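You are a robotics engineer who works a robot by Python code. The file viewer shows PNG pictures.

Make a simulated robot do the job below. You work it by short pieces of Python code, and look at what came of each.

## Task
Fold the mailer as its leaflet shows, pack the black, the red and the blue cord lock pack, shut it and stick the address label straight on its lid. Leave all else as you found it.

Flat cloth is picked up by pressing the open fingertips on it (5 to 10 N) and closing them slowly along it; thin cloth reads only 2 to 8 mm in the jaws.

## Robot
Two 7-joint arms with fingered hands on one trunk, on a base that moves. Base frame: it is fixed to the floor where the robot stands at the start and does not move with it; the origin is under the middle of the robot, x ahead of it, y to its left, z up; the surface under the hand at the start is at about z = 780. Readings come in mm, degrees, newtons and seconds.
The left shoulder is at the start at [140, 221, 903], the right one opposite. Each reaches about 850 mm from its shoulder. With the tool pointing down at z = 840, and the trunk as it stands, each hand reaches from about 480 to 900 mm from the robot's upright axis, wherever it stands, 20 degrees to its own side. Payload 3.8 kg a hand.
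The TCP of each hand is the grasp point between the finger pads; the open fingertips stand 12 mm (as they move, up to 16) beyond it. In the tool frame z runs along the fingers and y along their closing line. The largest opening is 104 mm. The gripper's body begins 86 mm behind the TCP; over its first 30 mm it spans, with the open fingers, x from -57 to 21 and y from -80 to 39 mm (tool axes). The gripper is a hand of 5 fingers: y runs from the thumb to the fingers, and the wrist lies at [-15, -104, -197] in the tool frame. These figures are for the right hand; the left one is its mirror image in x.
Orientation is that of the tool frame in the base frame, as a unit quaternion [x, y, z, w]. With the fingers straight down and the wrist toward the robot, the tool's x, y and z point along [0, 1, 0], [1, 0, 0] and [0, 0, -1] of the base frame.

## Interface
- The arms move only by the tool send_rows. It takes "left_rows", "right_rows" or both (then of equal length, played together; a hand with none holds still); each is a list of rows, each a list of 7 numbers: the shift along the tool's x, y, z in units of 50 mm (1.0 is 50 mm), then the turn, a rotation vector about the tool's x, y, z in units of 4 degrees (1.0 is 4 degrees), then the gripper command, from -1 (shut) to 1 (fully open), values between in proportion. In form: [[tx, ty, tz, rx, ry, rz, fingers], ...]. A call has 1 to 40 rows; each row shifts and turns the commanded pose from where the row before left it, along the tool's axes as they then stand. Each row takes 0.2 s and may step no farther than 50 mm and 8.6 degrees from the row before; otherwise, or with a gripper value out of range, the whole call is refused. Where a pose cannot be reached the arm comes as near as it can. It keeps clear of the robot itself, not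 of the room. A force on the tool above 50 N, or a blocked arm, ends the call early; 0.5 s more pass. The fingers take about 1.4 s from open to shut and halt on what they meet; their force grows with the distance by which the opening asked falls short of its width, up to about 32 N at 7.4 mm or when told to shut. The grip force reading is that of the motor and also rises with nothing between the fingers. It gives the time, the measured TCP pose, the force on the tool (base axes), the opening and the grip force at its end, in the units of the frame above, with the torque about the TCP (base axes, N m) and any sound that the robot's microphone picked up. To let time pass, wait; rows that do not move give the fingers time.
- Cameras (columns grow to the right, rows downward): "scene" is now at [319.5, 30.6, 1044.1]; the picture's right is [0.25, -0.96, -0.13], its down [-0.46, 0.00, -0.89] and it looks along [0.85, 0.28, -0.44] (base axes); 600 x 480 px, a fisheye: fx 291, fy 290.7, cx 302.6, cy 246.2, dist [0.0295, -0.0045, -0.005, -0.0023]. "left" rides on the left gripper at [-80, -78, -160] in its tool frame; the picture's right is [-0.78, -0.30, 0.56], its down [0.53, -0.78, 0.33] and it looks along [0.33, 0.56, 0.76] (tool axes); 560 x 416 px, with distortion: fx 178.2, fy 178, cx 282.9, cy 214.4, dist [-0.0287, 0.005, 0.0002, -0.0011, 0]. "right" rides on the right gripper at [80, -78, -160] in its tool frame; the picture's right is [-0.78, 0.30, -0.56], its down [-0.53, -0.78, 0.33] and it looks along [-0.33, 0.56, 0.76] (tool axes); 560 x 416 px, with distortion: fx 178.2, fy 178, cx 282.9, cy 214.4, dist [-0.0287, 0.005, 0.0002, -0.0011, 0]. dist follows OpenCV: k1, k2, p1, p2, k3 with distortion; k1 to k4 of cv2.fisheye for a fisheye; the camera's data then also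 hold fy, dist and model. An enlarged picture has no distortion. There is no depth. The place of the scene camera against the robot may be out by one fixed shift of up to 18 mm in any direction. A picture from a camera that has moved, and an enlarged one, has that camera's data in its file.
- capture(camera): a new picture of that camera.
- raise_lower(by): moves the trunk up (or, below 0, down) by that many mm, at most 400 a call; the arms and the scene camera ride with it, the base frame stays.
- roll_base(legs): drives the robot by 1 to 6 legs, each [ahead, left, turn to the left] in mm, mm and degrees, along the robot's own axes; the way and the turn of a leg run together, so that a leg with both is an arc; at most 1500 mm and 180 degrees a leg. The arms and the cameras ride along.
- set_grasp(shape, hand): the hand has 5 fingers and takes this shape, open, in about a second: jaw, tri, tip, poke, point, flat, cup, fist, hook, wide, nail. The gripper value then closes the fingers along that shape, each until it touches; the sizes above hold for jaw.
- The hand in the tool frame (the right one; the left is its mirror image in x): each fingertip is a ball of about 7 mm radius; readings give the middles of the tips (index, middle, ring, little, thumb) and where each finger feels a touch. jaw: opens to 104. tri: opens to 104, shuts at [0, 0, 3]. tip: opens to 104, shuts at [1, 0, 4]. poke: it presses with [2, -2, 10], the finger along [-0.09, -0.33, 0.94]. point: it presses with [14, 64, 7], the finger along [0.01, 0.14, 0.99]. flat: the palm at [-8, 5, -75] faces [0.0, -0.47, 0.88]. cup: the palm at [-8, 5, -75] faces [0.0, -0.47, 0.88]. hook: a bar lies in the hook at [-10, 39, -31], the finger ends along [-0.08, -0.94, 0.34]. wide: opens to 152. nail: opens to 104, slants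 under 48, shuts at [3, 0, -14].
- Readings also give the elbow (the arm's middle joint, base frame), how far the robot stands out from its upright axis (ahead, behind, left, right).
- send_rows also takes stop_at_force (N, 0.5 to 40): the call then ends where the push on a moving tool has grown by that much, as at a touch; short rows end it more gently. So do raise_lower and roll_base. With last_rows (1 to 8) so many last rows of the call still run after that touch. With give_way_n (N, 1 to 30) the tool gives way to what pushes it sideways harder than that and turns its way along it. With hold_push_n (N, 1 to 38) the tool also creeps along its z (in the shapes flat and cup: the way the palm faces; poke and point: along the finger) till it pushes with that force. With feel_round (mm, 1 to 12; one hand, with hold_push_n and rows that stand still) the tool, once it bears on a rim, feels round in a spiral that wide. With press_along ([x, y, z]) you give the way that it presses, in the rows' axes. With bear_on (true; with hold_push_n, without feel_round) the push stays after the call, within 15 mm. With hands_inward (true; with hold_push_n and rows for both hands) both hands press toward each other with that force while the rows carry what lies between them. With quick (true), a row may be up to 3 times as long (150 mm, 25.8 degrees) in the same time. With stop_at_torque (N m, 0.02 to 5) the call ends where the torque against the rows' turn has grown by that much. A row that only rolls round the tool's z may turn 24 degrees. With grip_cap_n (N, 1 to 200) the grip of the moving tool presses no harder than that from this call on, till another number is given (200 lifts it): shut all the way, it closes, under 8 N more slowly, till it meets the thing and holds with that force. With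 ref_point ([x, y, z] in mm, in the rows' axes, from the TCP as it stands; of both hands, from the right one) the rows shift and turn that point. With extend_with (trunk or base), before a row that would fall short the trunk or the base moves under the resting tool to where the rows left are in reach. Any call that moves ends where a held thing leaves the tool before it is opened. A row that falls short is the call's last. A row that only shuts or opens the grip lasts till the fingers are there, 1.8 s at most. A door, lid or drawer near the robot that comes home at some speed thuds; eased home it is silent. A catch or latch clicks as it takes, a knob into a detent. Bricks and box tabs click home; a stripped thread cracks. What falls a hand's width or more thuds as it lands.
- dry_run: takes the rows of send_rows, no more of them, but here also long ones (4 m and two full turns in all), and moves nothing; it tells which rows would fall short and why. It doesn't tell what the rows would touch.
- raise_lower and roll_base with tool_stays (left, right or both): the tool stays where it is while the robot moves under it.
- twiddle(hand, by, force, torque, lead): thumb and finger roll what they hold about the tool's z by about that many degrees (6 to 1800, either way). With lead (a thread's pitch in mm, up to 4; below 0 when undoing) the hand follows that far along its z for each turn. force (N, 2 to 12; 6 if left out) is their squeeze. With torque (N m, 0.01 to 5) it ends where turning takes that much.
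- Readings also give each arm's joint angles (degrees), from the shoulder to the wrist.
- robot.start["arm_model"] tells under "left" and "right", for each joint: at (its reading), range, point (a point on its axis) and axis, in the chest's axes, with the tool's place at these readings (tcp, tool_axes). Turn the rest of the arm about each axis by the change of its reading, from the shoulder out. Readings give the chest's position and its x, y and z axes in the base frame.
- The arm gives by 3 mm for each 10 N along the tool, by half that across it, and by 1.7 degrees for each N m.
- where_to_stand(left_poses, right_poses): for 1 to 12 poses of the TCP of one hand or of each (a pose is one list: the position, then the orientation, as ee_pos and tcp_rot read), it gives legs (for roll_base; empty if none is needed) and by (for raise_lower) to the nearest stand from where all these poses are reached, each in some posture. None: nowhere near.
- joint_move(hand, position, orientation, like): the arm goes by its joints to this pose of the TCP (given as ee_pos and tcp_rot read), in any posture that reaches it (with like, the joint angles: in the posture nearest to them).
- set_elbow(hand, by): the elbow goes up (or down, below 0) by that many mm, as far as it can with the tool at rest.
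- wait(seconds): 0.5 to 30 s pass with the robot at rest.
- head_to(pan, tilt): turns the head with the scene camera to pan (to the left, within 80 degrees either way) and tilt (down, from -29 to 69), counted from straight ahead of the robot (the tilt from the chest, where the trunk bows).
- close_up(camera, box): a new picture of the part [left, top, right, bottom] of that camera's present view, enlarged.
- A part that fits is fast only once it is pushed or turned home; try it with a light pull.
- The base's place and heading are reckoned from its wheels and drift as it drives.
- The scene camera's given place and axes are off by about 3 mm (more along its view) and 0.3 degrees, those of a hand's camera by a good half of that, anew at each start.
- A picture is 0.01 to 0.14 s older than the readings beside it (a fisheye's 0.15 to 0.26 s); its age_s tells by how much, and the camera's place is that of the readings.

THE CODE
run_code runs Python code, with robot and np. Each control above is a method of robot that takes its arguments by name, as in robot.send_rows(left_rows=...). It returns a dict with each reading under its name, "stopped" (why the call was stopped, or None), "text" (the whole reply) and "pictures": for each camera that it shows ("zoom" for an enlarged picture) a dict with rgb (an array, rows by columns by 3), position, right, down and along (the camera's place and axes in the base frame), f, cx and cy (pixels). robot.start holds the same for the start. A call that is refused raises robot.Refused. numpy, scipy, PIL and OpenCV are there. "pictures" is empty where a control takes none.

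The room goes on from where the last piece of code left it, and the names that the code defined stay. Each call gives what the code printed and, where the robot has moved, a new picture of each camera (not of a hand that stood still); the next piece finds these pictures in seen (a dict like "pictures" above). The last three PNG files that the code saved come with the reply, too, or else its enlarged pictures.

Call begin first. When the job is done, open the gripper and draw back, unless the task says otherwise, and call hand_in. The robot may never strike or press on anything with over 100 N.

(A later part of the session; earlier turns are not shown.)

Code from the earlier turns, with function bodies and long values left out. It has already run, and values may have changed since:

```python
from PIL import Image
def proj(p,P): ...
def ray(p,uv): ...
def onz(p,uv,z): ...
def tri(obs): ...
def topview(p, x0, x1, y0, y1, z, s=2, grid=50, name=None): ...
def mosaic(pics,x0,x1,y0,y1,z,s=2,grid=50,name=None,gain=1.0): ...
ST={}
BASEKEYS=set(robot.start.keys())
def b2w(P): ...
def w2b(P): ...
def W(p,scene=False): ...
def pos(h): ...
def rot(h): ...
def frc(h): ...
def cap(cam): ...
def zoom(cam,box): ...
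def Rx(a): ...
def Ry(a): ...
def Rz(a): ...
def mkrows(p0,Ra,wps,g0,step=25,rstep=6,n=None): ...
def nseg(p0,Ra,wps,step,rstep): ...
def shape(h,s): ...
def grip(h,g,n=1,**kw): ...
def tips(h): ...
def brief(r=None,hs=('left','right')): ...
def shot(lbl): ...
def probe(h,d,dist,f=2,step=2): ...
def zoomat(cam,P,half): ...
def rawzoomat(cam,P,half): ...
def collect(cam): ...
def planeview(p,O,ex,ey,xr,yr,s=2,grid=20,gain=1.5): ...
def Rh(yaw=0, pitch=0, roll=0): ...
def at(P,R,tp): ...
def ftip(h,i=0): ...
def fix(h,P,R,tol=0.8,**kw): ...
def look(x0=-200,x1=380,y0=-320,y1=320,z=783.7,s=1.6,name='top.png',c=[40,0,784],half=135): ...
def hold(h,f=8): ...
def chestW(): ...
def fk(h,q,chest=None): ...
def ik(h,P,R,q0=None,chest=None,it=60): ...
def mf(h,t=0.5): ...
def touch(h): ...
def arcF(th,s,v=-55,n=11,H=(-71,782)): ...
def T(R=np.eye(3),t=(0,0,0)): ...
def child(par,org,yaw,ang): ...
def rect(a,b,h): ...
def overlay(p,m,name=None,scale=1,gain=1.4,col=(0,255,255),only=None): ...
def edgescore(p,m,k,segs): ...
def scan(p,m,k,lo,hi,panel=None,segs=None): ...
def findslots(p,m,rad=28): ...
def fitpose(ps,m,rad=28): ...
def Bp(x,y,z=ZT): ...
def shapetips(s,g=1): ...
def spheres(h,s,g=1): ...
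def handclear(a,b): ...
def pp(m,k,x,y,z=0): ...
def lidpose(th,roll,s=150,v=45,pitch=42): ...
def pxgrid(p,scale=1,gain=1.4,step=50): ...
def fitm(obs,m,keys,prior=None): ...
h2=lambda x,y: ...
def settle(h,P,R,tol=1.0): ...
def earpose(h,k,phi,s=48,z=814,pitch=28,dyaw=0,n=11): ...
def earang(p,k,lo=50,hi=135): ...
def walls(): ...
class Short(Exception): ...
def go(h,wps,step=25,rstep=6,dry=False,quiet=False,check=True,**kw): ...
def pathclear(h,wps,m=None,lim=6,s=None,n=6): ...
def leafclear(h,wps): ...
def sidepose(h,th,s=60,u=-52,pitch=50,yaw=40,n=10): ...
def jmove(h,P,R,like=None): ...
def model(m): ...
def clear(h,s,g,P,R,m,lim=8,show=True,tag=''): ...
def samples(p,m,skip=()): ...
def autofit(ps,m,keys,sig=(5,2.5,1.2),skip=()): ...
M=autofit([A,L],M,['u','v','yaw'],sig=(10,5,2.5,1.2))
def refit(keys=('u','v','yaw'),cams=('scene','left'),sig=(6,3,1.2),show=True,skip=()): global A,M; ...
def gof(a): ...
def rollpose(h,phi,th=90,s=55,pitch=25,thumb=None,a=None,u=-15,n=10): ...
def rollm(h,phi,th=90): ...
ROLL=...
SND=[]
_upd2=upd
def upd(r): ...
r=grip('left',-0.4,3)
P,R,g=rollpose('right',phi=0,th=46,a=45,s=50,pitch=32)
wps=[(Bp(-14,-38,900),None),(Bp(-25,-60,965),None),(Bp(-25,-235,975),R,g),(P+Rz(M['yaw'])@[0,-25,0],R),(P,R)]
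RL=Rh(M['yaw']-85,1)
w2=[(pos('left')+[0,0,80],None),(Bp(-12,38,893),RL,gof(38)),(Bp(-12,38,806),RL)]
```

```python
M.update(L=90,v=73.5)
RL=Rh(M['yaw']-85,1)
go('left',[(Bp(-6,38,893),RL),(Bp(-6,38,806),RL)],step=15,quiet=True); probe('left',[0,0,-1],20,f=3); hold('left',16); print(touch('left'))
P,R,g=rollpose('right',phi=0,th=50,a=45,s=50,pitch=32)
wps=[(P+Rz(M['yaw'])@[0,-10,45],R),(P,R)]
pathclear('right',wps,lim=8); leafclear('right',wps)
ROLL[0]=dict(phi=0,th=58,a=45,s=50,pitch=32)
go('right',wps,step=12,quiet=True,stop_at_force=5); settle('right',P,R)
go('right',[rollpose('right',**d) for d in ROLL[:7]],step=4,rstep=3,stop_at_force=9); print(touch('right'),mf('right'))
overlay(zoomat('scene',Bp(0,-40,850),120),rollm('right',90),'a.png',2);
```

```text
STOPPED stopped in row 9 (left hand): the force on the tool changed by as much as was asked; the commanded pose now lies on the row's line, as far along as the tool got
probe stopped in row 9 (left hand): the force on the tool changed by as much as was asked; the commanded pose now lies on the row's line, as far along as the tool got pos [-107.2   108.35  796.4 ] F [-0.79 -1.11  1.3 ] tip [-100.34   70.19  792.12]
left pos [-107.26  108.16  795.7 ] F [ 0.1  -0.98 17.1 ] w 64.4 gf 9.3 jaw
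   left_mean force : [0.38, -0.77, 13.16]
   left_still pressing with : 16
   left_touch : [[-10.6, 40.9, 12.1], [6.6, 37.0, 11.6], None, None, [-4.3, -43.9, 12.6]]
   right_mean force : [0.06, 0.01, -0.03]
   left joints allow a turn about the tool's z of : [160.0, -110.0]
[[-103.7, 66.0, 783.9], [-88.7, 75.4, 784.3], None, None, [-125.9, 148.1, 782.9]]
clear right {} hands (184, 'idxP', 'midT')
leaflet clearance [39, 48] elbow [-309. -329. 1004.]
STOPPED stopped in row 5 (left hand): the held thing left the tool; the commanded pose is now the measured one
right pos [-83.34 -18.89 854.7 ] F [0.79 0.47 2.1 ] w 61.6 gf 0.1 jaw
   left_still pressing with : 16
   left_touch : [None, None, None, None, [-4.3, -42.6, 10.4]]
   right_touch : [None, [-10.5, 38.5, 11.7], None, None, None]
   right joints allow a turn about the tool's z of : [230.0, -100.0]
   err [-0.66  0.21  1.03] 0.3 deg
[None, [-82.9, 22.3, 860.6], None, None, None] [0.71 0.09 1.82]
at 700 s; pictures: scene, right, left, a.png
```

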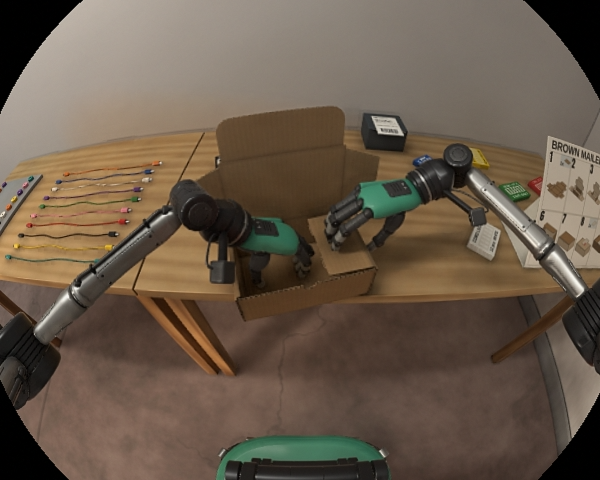

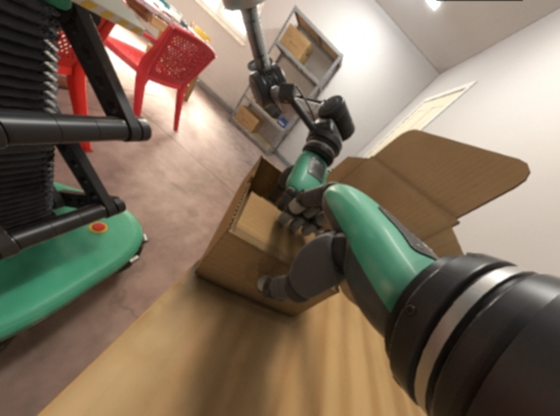

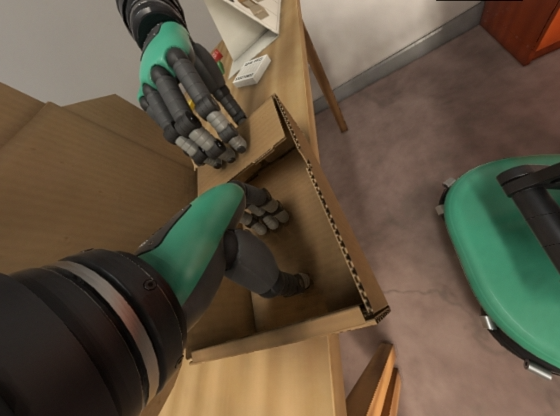

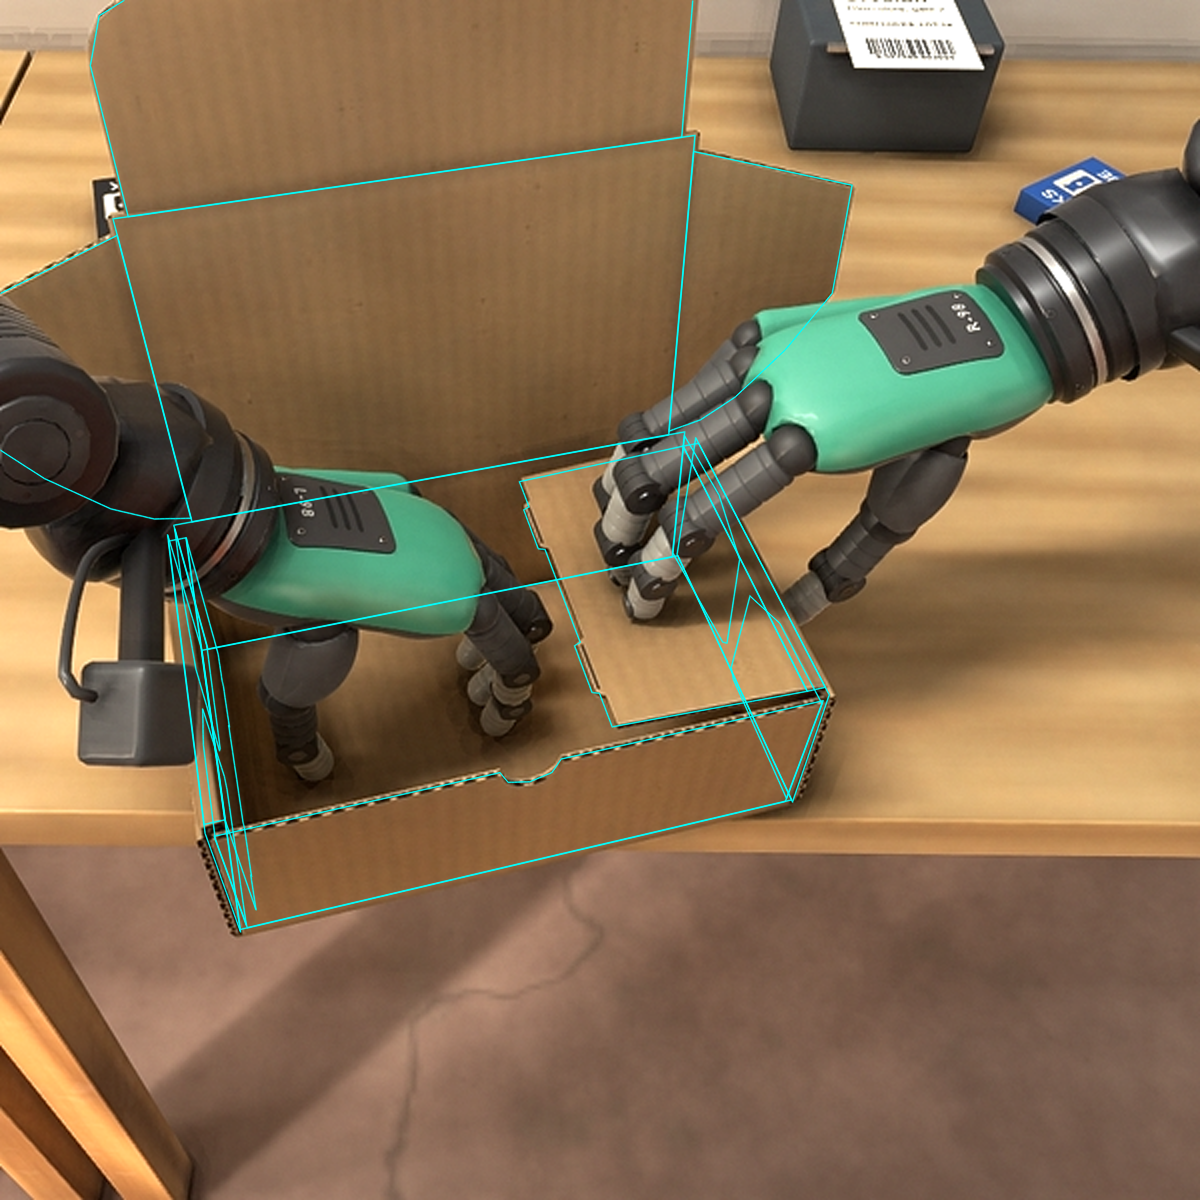

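```python
RL2=[dict(phi=105,thumb=11,s=50,pitch=22),dict(phi=120,thumb=11,s=50,pitch=17),dict(phi=135,thumb=11,s=49,pitch=11),dict(phi=150,thumb=11.5,s=47,pitch=6,n=9)]
r=go('right',[rollpose('right',**d) for d in RL2],step=3,rstep=2.5,stop_at_force=10); print(touch('right'),mf('right'))
for d in [dict(phi=163,thumb=12,s=47,pitch=3,n=9),dict(phi=172,thumb=11.5,s=47,pitch=1,n=9),dict(phi=180,thumb=10.5,s=47,pitch=0,n=8.5)]:
    r=go('right',[rollpose('right',**d)],step=2,rstep=2,stop_at_force=12); print(touch('right'),mf('right'))
r=grip('right',-1,3,grip_cap_n=200); brief(r,('right',))
Image.fromarray(pxgrid(zoomat('left',Bp(0,-80,820),70),2,1.6)).save('c.png')
```

```text
right pos [-79.54 -26.16 821.6 ] F [-0.66  0.54  0.4 ] w 38.2 gf 4.9 jaw
   left_still pressing with : 16
   left_touch : [None, [7.7, 37.3, 12.2], None, None, [-3.6, -43.1, 11.3]]
   right_touch : [[6.0, 23.0, 5.8], [-10.5, 22.5, 5.8], None, None, [0.4, -11.9, 1.6]]
   right joints allow a turn about the tool's z of : [210.0, -120.0]
   err [1.29 0.19 0.21] 0.3 deg
[[-91.2, -4.9, 818.1], [-75.1, -1.3, 818.1], None, None, [-77.0, -37.6, 818.8]] [-0.28  0.77 -0.17]
right pos [-80.58 -29.92 818.8 ] F [0.41 1.23 0.7 ] w 26.9 gf 0.0 jaw
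   left_still pressing with : 16
   left_touch : [None, [7.6, 38.1, 12.1], None, None, [-3.6, -44.0, 11.2]]
   right_touch : [[6.3, 14.5, 5.8], [-11.1, 15.0, 5.9], None, None, None]
   right joints allow a turn about the tool's z of : [210.0, -120.0]
   err [-0.87  0.83  1.99] 0.3 deg
[[-90.3, -17.1, 813.8], [-73.6, -12.4, 813.6], None, None, None] [-0.01  1.52  1.6 ]
right pos [-79.6  -31.72 815.4 ] F [-2.5  6.1  7.6] w 22.3 gf 16.3 jaw
   left_still pressing with : 16
   left_touch : [None, None, None, None, [-3.6, -43.1, 11.1]]
   right_touch : [[6.2, 14.6, 4.6], [-11.1, 16.0, 4.6], [-28.0, 13.7, 1.2], None, [0.5, -8.7, 2.8]]
   right joints allow a turn about the tool's z of : [210.0, -120.0]
   err [-0.65  2.01  0.78] 0.9 deg
[[-89.3, -19.1, 811.1], [-72.9, -13.3, 811.3], [-56.0, -11.3, 814.9], None, [-77.9, -40.2, 812.4]] [-1.89  5.84  7.  ]
right pos [-80.86 -35.83 815.8 ] F [-5.03  6.1  10.3 ] w 18.2 gf 31.3 jaw
   left_still pressing with : 16
   left_touch : [None, None, None, None, [-3.2, -43.3, 12.4]]
   right_touch : [[3.7, 13.0, 4.8], [-12.2, 12.4, 2.4], [-27.2, 11.8, 0.2], [-43.2, 9.9, -12.4], [0.2, -4.7, 0.8]]
   right joints allow a turn about the tool's z of : [210.0, -120.0]
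   err [-2.63  0.72  2.6 ] 0.5 deg
[[-87.7, -24.2, 811.1], [-72.2, -20.8, 813.4], [-57.5, -17.6, 815.5], [-41.5, -15.4, 828.0], [-79.9, -40.4, 815.0]] [-4.28  6.99  9.76]
right pos [-77.1  -38.46 812.6 ] F [0.63 4.11 6.  ] w 14.0 gf 31.9 jaw
   left_mean force : [2.61, -2.6, 16.21]
   left_still pressing with : 16
   left_touch : [None, None, None, None, [-4.0, -43.4, 10.8]]
   right_mean force : [-3.21, 4.41, 8.19]
   right_touch : [[8.2, 7.2, 3.0], [-11.0, 7.5, 2.0], [-27.9, 7.8, -0.8], [-43.5, 8.5, -11.9], [0.4, -1.2, -0.9]]
   right joints allow a turn about the tool's z of : [210.0, -120.0]
at 710 s; pictures: scene, right, left, c.png
```

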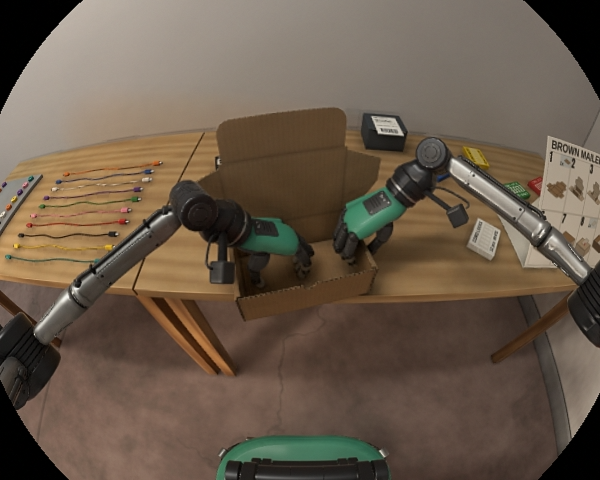

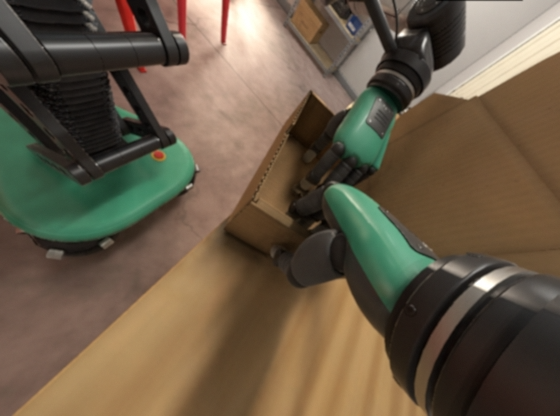

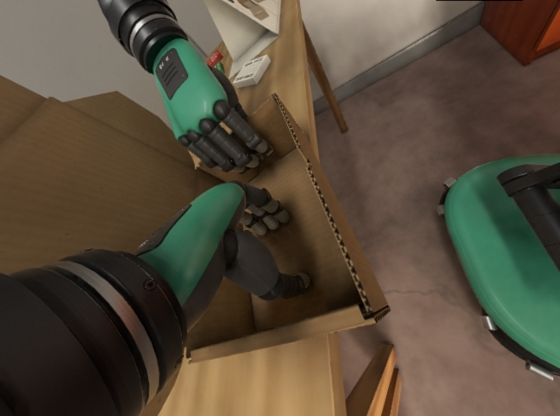

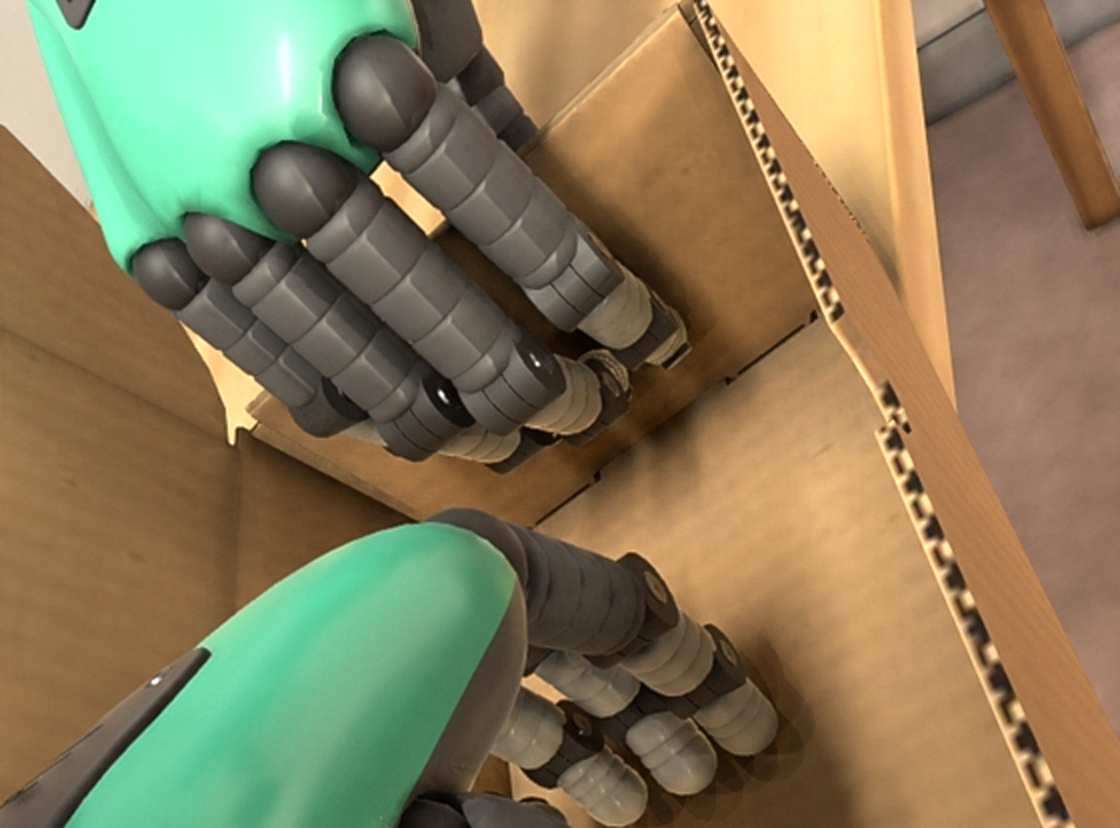

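```python
r=grip('right',-1,5); brief(r,('right',)); print(ST['right_fingertips'])
Image.fromarray(pxgrid(zoomat('left',Bp(0,-100,790),45),2,1.6)).save('c.png')
```

```text
right pos [-77.13 -36.97 813.9 ] F [0.06 5.25 7.5 ] w 13.1 gf 31.6 jaw
   left_mean force : [2.65, -2.7, 16.3]
   left_still pressing with : 16
   left_touch : [None, None, None, None, [-4.1, -42.8, 11.7]]
   right_mean force : [-1.15, 4.77, 7.27]
   right_touch : [[8.1, 8.0, 3.0], [-10.8, 8.1, 3.3], [-26.9, 8.4, -0.7], [-41.7, 8.1, -12.0], [0.7, -2.8, 0.0]]
   right joints allow a turn about the tool's z of : [210.0, -120.0]
[[9.2, 12.4, 2.8], [-11.3, 12.2, 3.0], [-26.5, 13.4, -1.4], [-42.2, 12.2, -12.5], [0.9, -5.4, -0.3]]
at 712 s; pictures: scene, left, c.png
```

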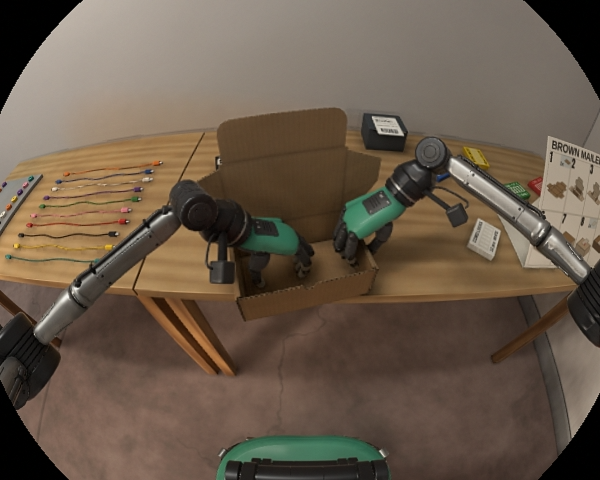

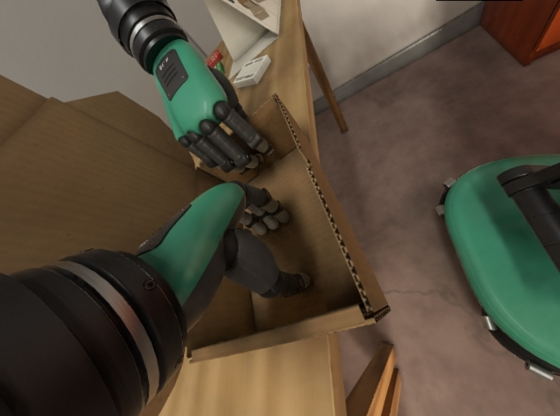

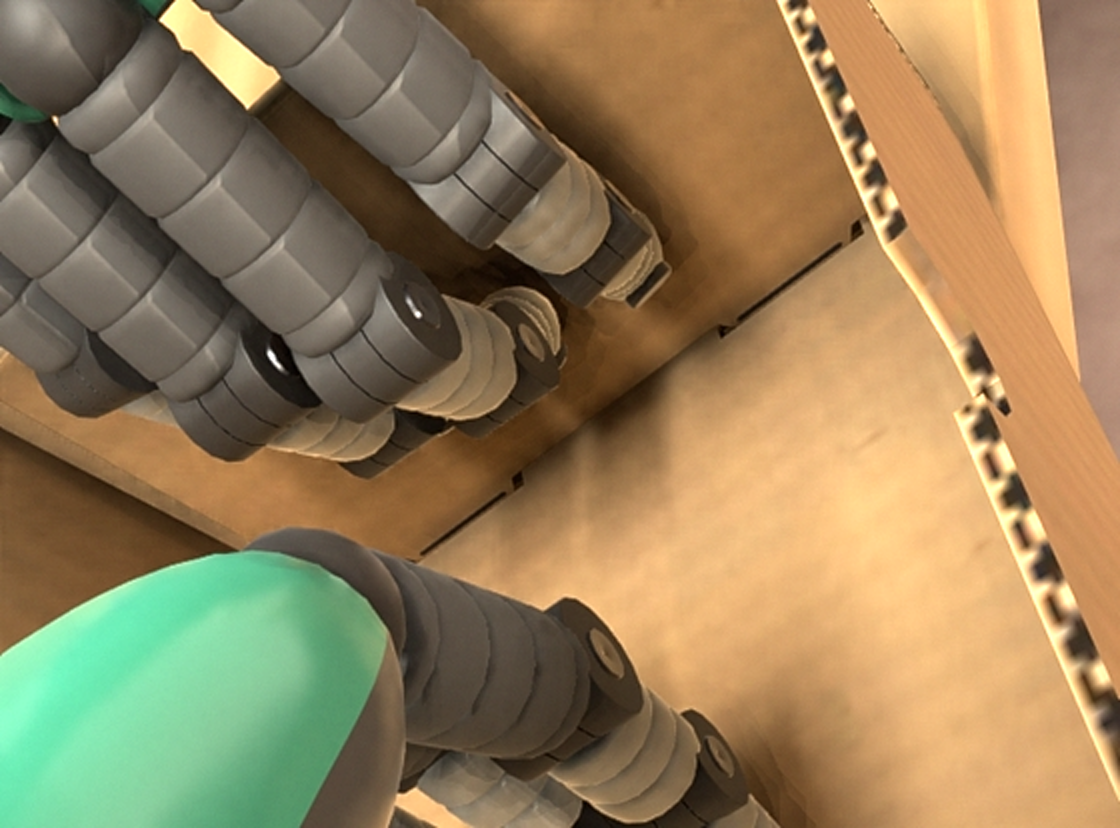

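```python
r=go('right',[(pos('right')+[0,1,3],None)],step=1); r=grip('right',-1,4); brief(r,('right',))
Image.fromarray(pxgrid(zoomat('left',Bp(0,-100,790),45),2,1.6)).save('b.png')
grip('right',-0.7); r=grip('right',-0.3); r=grip('right',-0.3,3); brief(r,('right',))
go('right',[(pos('right')+[0,0,85],None)],step=15,quiet=True)
Image.fromarray(pxgrid(zoomat('left',Bp(0,-100,800),55),2,1.6)).save('c.png')
```

```text
right pos [-78.77 -37.16 814.3 ] F [-4.08  3.57  2.4 ] w 12.5 gf 32.2 jaw
   left_still pressing with : 16
   left_touch : [[-10.4, 41.2, 11.9], None, None, None, [-3.3, -42.4, 11.5]]
   right_touch : [[1.0, 7.8, 3.2], [-11.3, 8.4, 2.4], [-26.8, 7.2, -0.9], [-42.4, 7.7, -11.4], [-0.2, -0.7, 0.7]]
   right joints allow a turn about the tool's z of : [210.0, -120.0]
   err [-1.64 -1.19 -2.6 ] 0.6 deg
right pos [-78.36 -36.88 814.6 ] F [-2.56  4.65  3.6 ] w 11.5 gf 31.5 jaw
   left_mean force : [2.13, -2.85, 16.15]
   left_still pressing with : 16
   left_touch : [None, None, None, None, [-3.9, -43.8, 11.7]]
   right_mean force : [-3.71, 3.23, 3.07]
   right_touch : [[2.8, 7.9, 2.9], [-10.7, 7.2, 3.6], [-27.5, 7.0, -0.1], [-42.9, 6.8, -13.1], [0.8, -1.5, 0.2]]
   right joints allow a turn about the tool's z of : [210.0, -120.0]
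>>> heard: click, click
right pos [-79.6  -37.73 813.1 ] F [-0.76  0.25  0.2 ] w 35.4 gf 0.0 jaw
   left_mean force : [0.77, -2.36, 15.9]
   left_still pressing with : 16
   left_touch : [None, None, None, None, [-3.9, -44.0, 10.6]]
   right_mean force : [0.22, -0.04, 0.08]
   right joints allow a turn about the tool's z of : [210.0, -120.0]
at 720 s; pictures: scene, right, b.png, c.png
```

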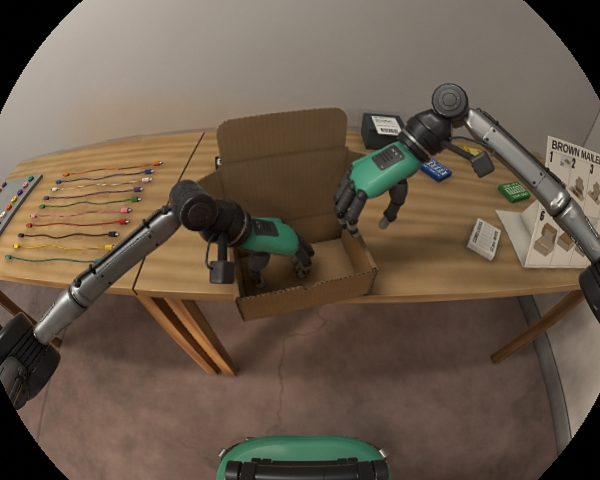

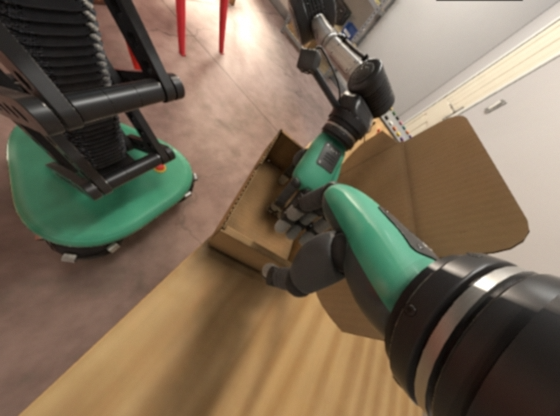

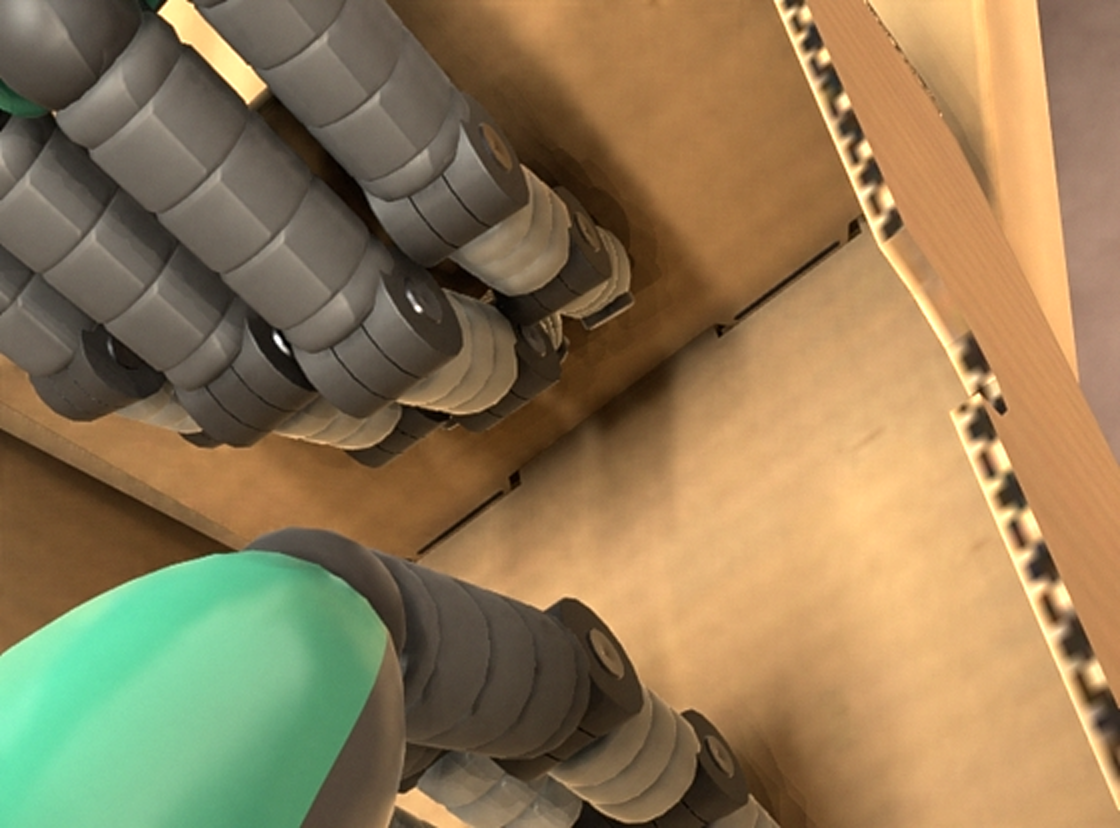

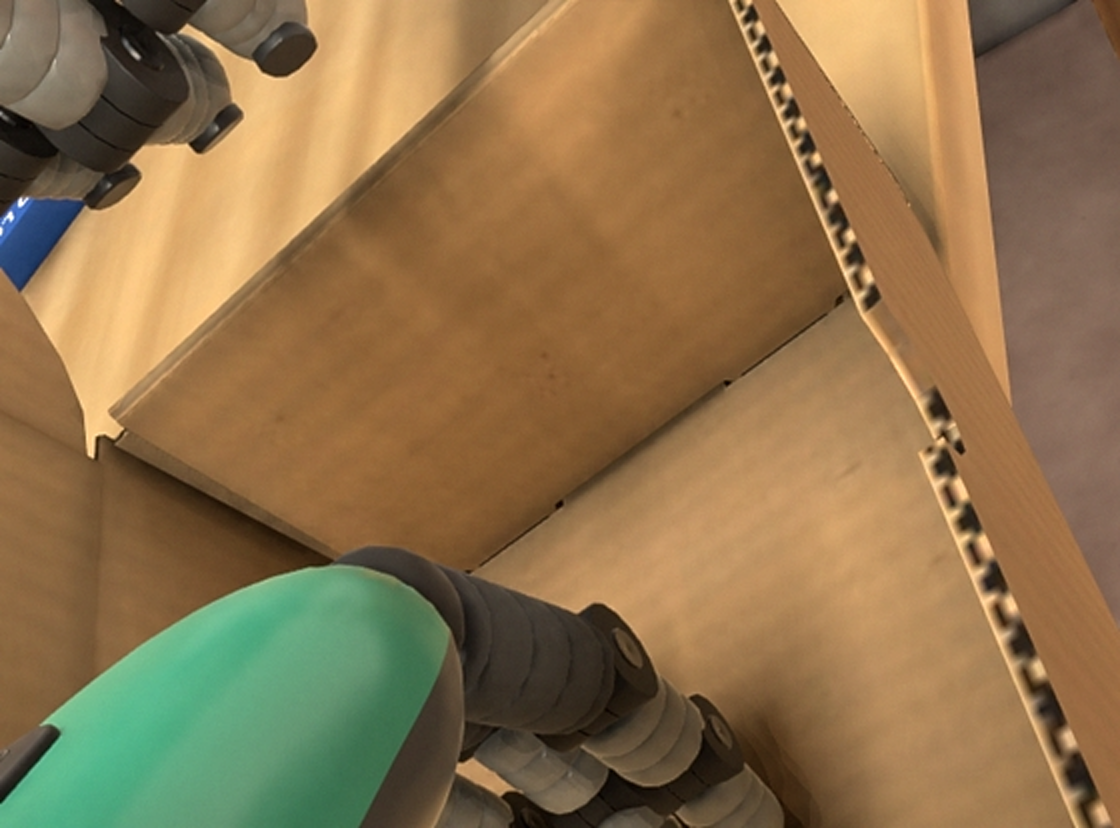

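```python
print([ (k,ST[k]) for k in ST if 'hear' in k or 'sound' in k])
M.update(R=90,R1=90,R2=90)
go('left',[(pos('left')+[0,0,110],None),(Bp(-30,200,930),Rh(M['yaw']-80,5))],step=18,quiet=True)
RR=Rh(M['yaw']+80,0)
go('right',[(Bp(-15,-40,905),RR)],step=18,quiet=True)
Image.fromarray(pxgrid(zoomat('right',Bp(0,104,790),40),2,2.0)).save('b.png')
Image.fromarray(pxgrid(zoomat('right',Bp(-36,104,785),14),1,2.0)).save('c.png')
refit(['u','v','yaw','B','F'],cams=('scene',));
```

```text
[('heard', 'click, click')]
{'u': -94.5, 'v': 76.1, 'yaw': 13.2, 'B': 85.3, 'F': 89.6} score 0.105
at 726 s; pictures: scene, right, left, b.png, c.png, a.png
```

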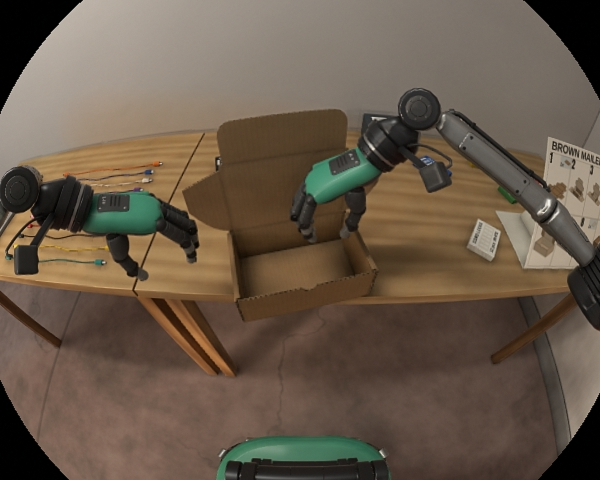

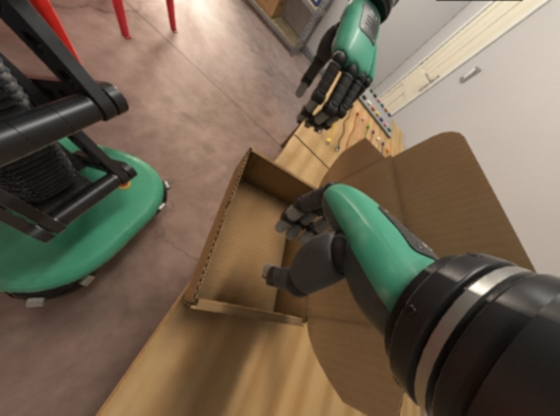

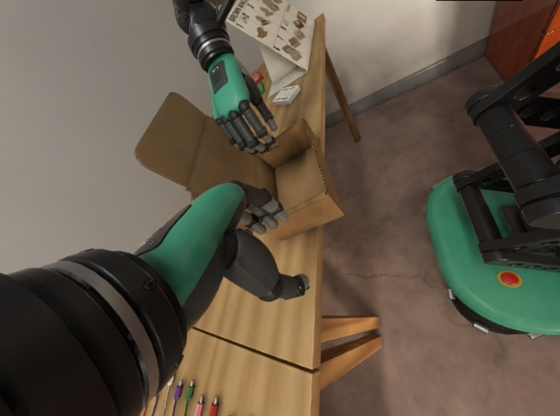

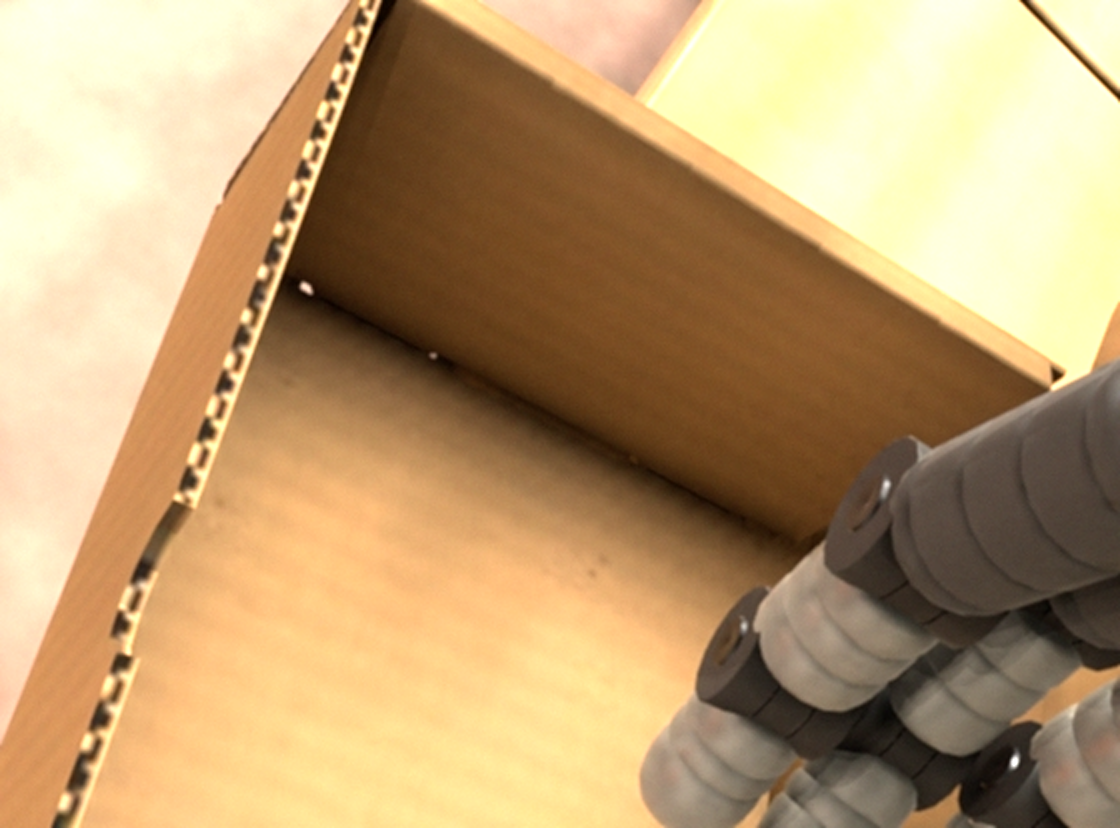

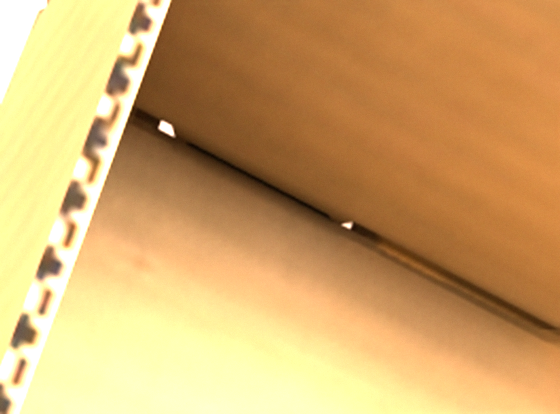

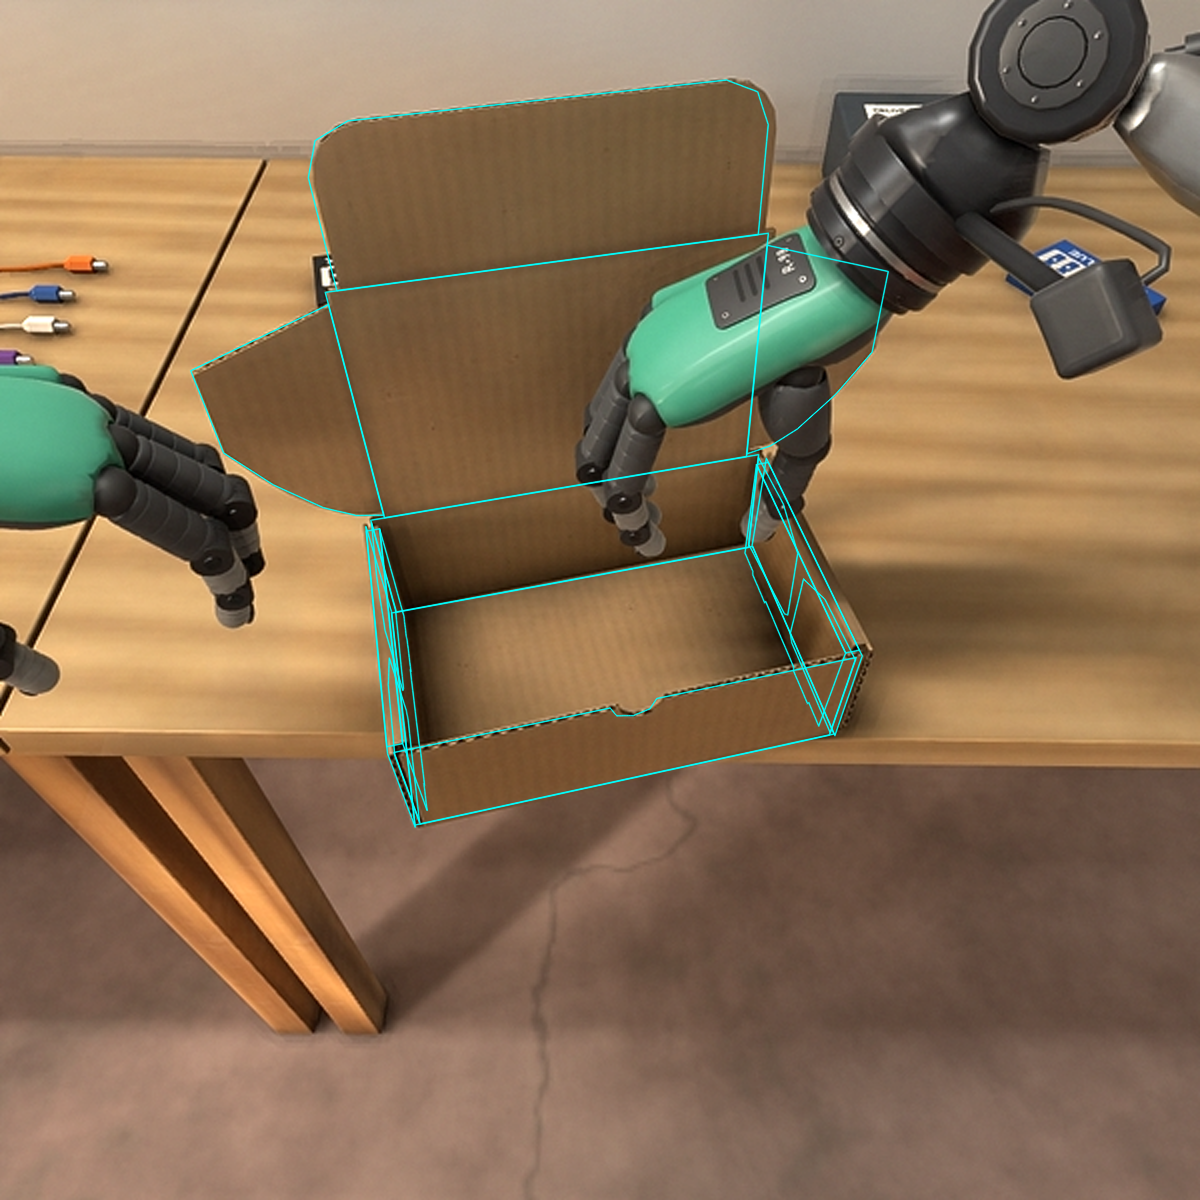

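```python
_cap,_zoom=cap,zoom
def hear(r):
    if r.get('heard'): print('>>> (picture call) heard:',r['heard'])
    return r
def cap(cam): return W(hear(robot.capture(camera=cam))['pictures'][cam],cam=='scene')
def zoom(cam,box): return W(hear(robot.close_up(camera=cam,box=[int(round(b)) for b in box]))['pictures']['zoom'],cam=='scene')
M.update(u=-92,v=73.5,yaw=13.8); refit(['u','v','yaw','B','F'],cams=('scene','right'),sig=(2,1.2),show=False)
go('right',[(Bp(-30,-60,930),None),([-90,-150,960],Rh(75,5))],step=20,quiet=True)
RL=Rh(M['yaw']-90,0)
wps=[(Bp(-15,109,900),RL,-0.25),(Bp(-15,109,806),RL)]
pathclear('left',wps,lim=5)
go('left',wps[:1],step=18,quiet=True); settle('left',wps[0][0],RL); go('left',wps[1:],step=12,stop_at_force=4)
grip('left',-0.65); r=grip('left',-1,grip_cap_n=200); r=grip('left',-1,3); brief(r,('left',))
```

```text
{'u': -95.1, 'v': 71.4, 'yaw': 14.4, 'B': 84.8, 'F': 90.2} score 0.069
clear left {} hands (237, 'idxP', 'idxP')
left pos [-134.81  171.71  806.7 ] F [ 0.16 -0.16  0.1 ] w 38.3 gf 0.1 jaw
   left joints allow a turn about the tool's z of : [160.0, -110.0]
   err [ 1.93 -1.54  0.7 ] 0.2 deg
>>> heard: click, click
left pos [-136.04  173.06  806.7 ] F [ 0.51 -0.06  0.4 ] w 3.6 gf 31.5 jaw
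   left_mean force : [-0.39, 0.06, 0.0]
   left_touch : [[-6.4, 6.7, 4.3], [10.0, 3.3, 2.8], [25.5, 0.1, -1.1], None, [-0.5, -4.2, 2.2]]
   right_mean force : [-0.1, 0.12, 0.03]
   left joints allow a turn about the tool's z of : [160.0, -110.0]
at 739 s; pictures: scene, right, left, 817_zoom.png, 819_zoom.png
```

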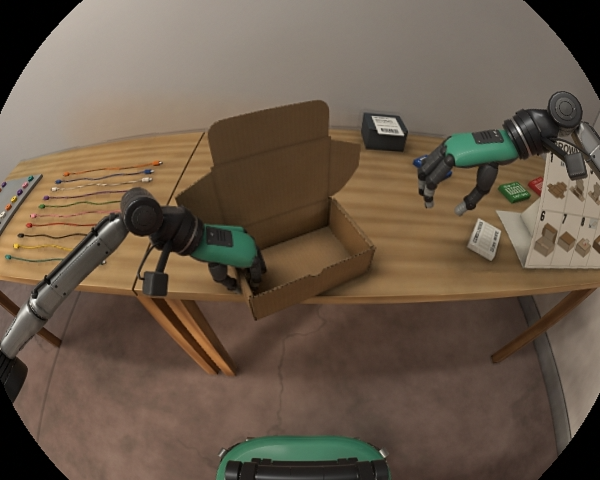

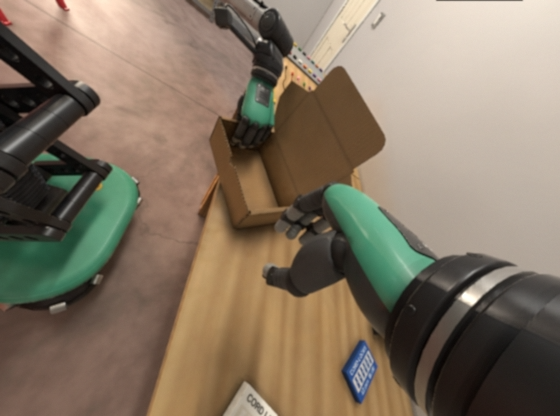

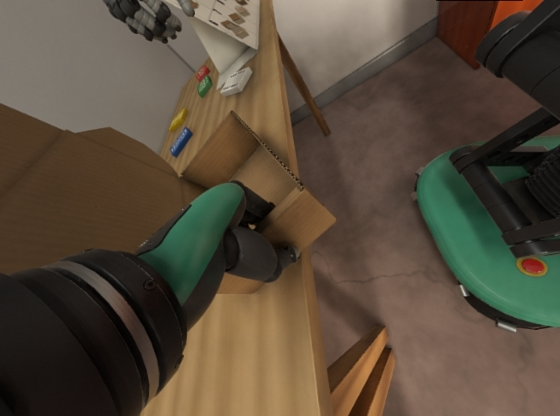

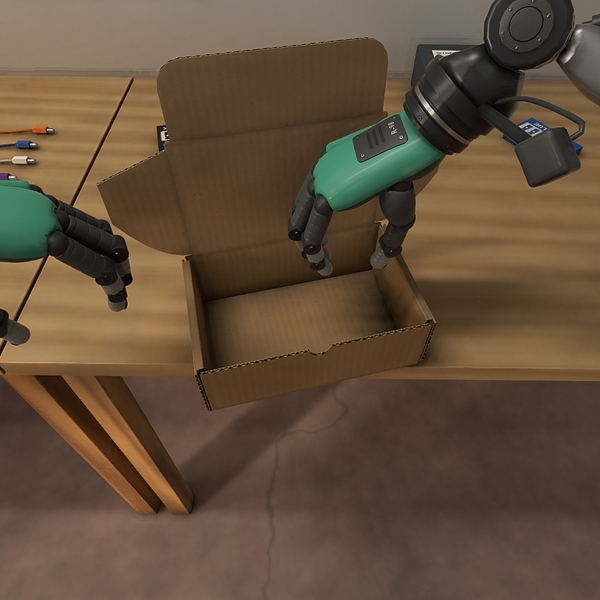

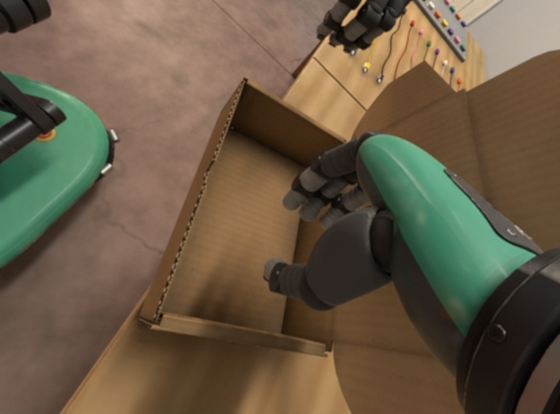

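```python
z=pos('left')[2]
go('left',[([-105,176,z],Rh(-84,0)),([-68,180,z],Rh(-98,0))],step=3,rstep=1.5)
M.update(u=-55,v=70,yaw=3); refit(['u','v','yaw'],cams=('scene','right'),sig=(10,5,2.5,1.2),show=False)
grip('left',-0.75); grip('left',-0.3); grip('left',-0.3,2)
refit(['u','v','yaw','B','F'],cams=('scene','right'),sig=(8,4,2,1.2));
```

```text
left pos [-67.58 177.37 808.1 ] F [ 0.92 -1.04 -0.1 ] w 2.2 gf 31.9 jaw
   left_touch : [[-6.7, 5.1, 4.7], [11.1, 3.7, 3.0], [26.3, 1.4, 0.2], [41.4, 0.3, -13.4], [-0.5, -4.8, 2.1]]
   left joints allow a turn about the tool's z of : [120.0, -140.0]
   err [ 0.42 -2.63  1.4 ] 0.1 deg
{'u': -55.3, 'v': 64.4, 'yaw': -0.4} score 0.067
{'u': -55.3, 'v': 64.8, 'yaw': -0.2, 'B': 85.8, 'F': 90.1} score 0.080
at 747 s; pictures: scene, left, a.png, b.png
```

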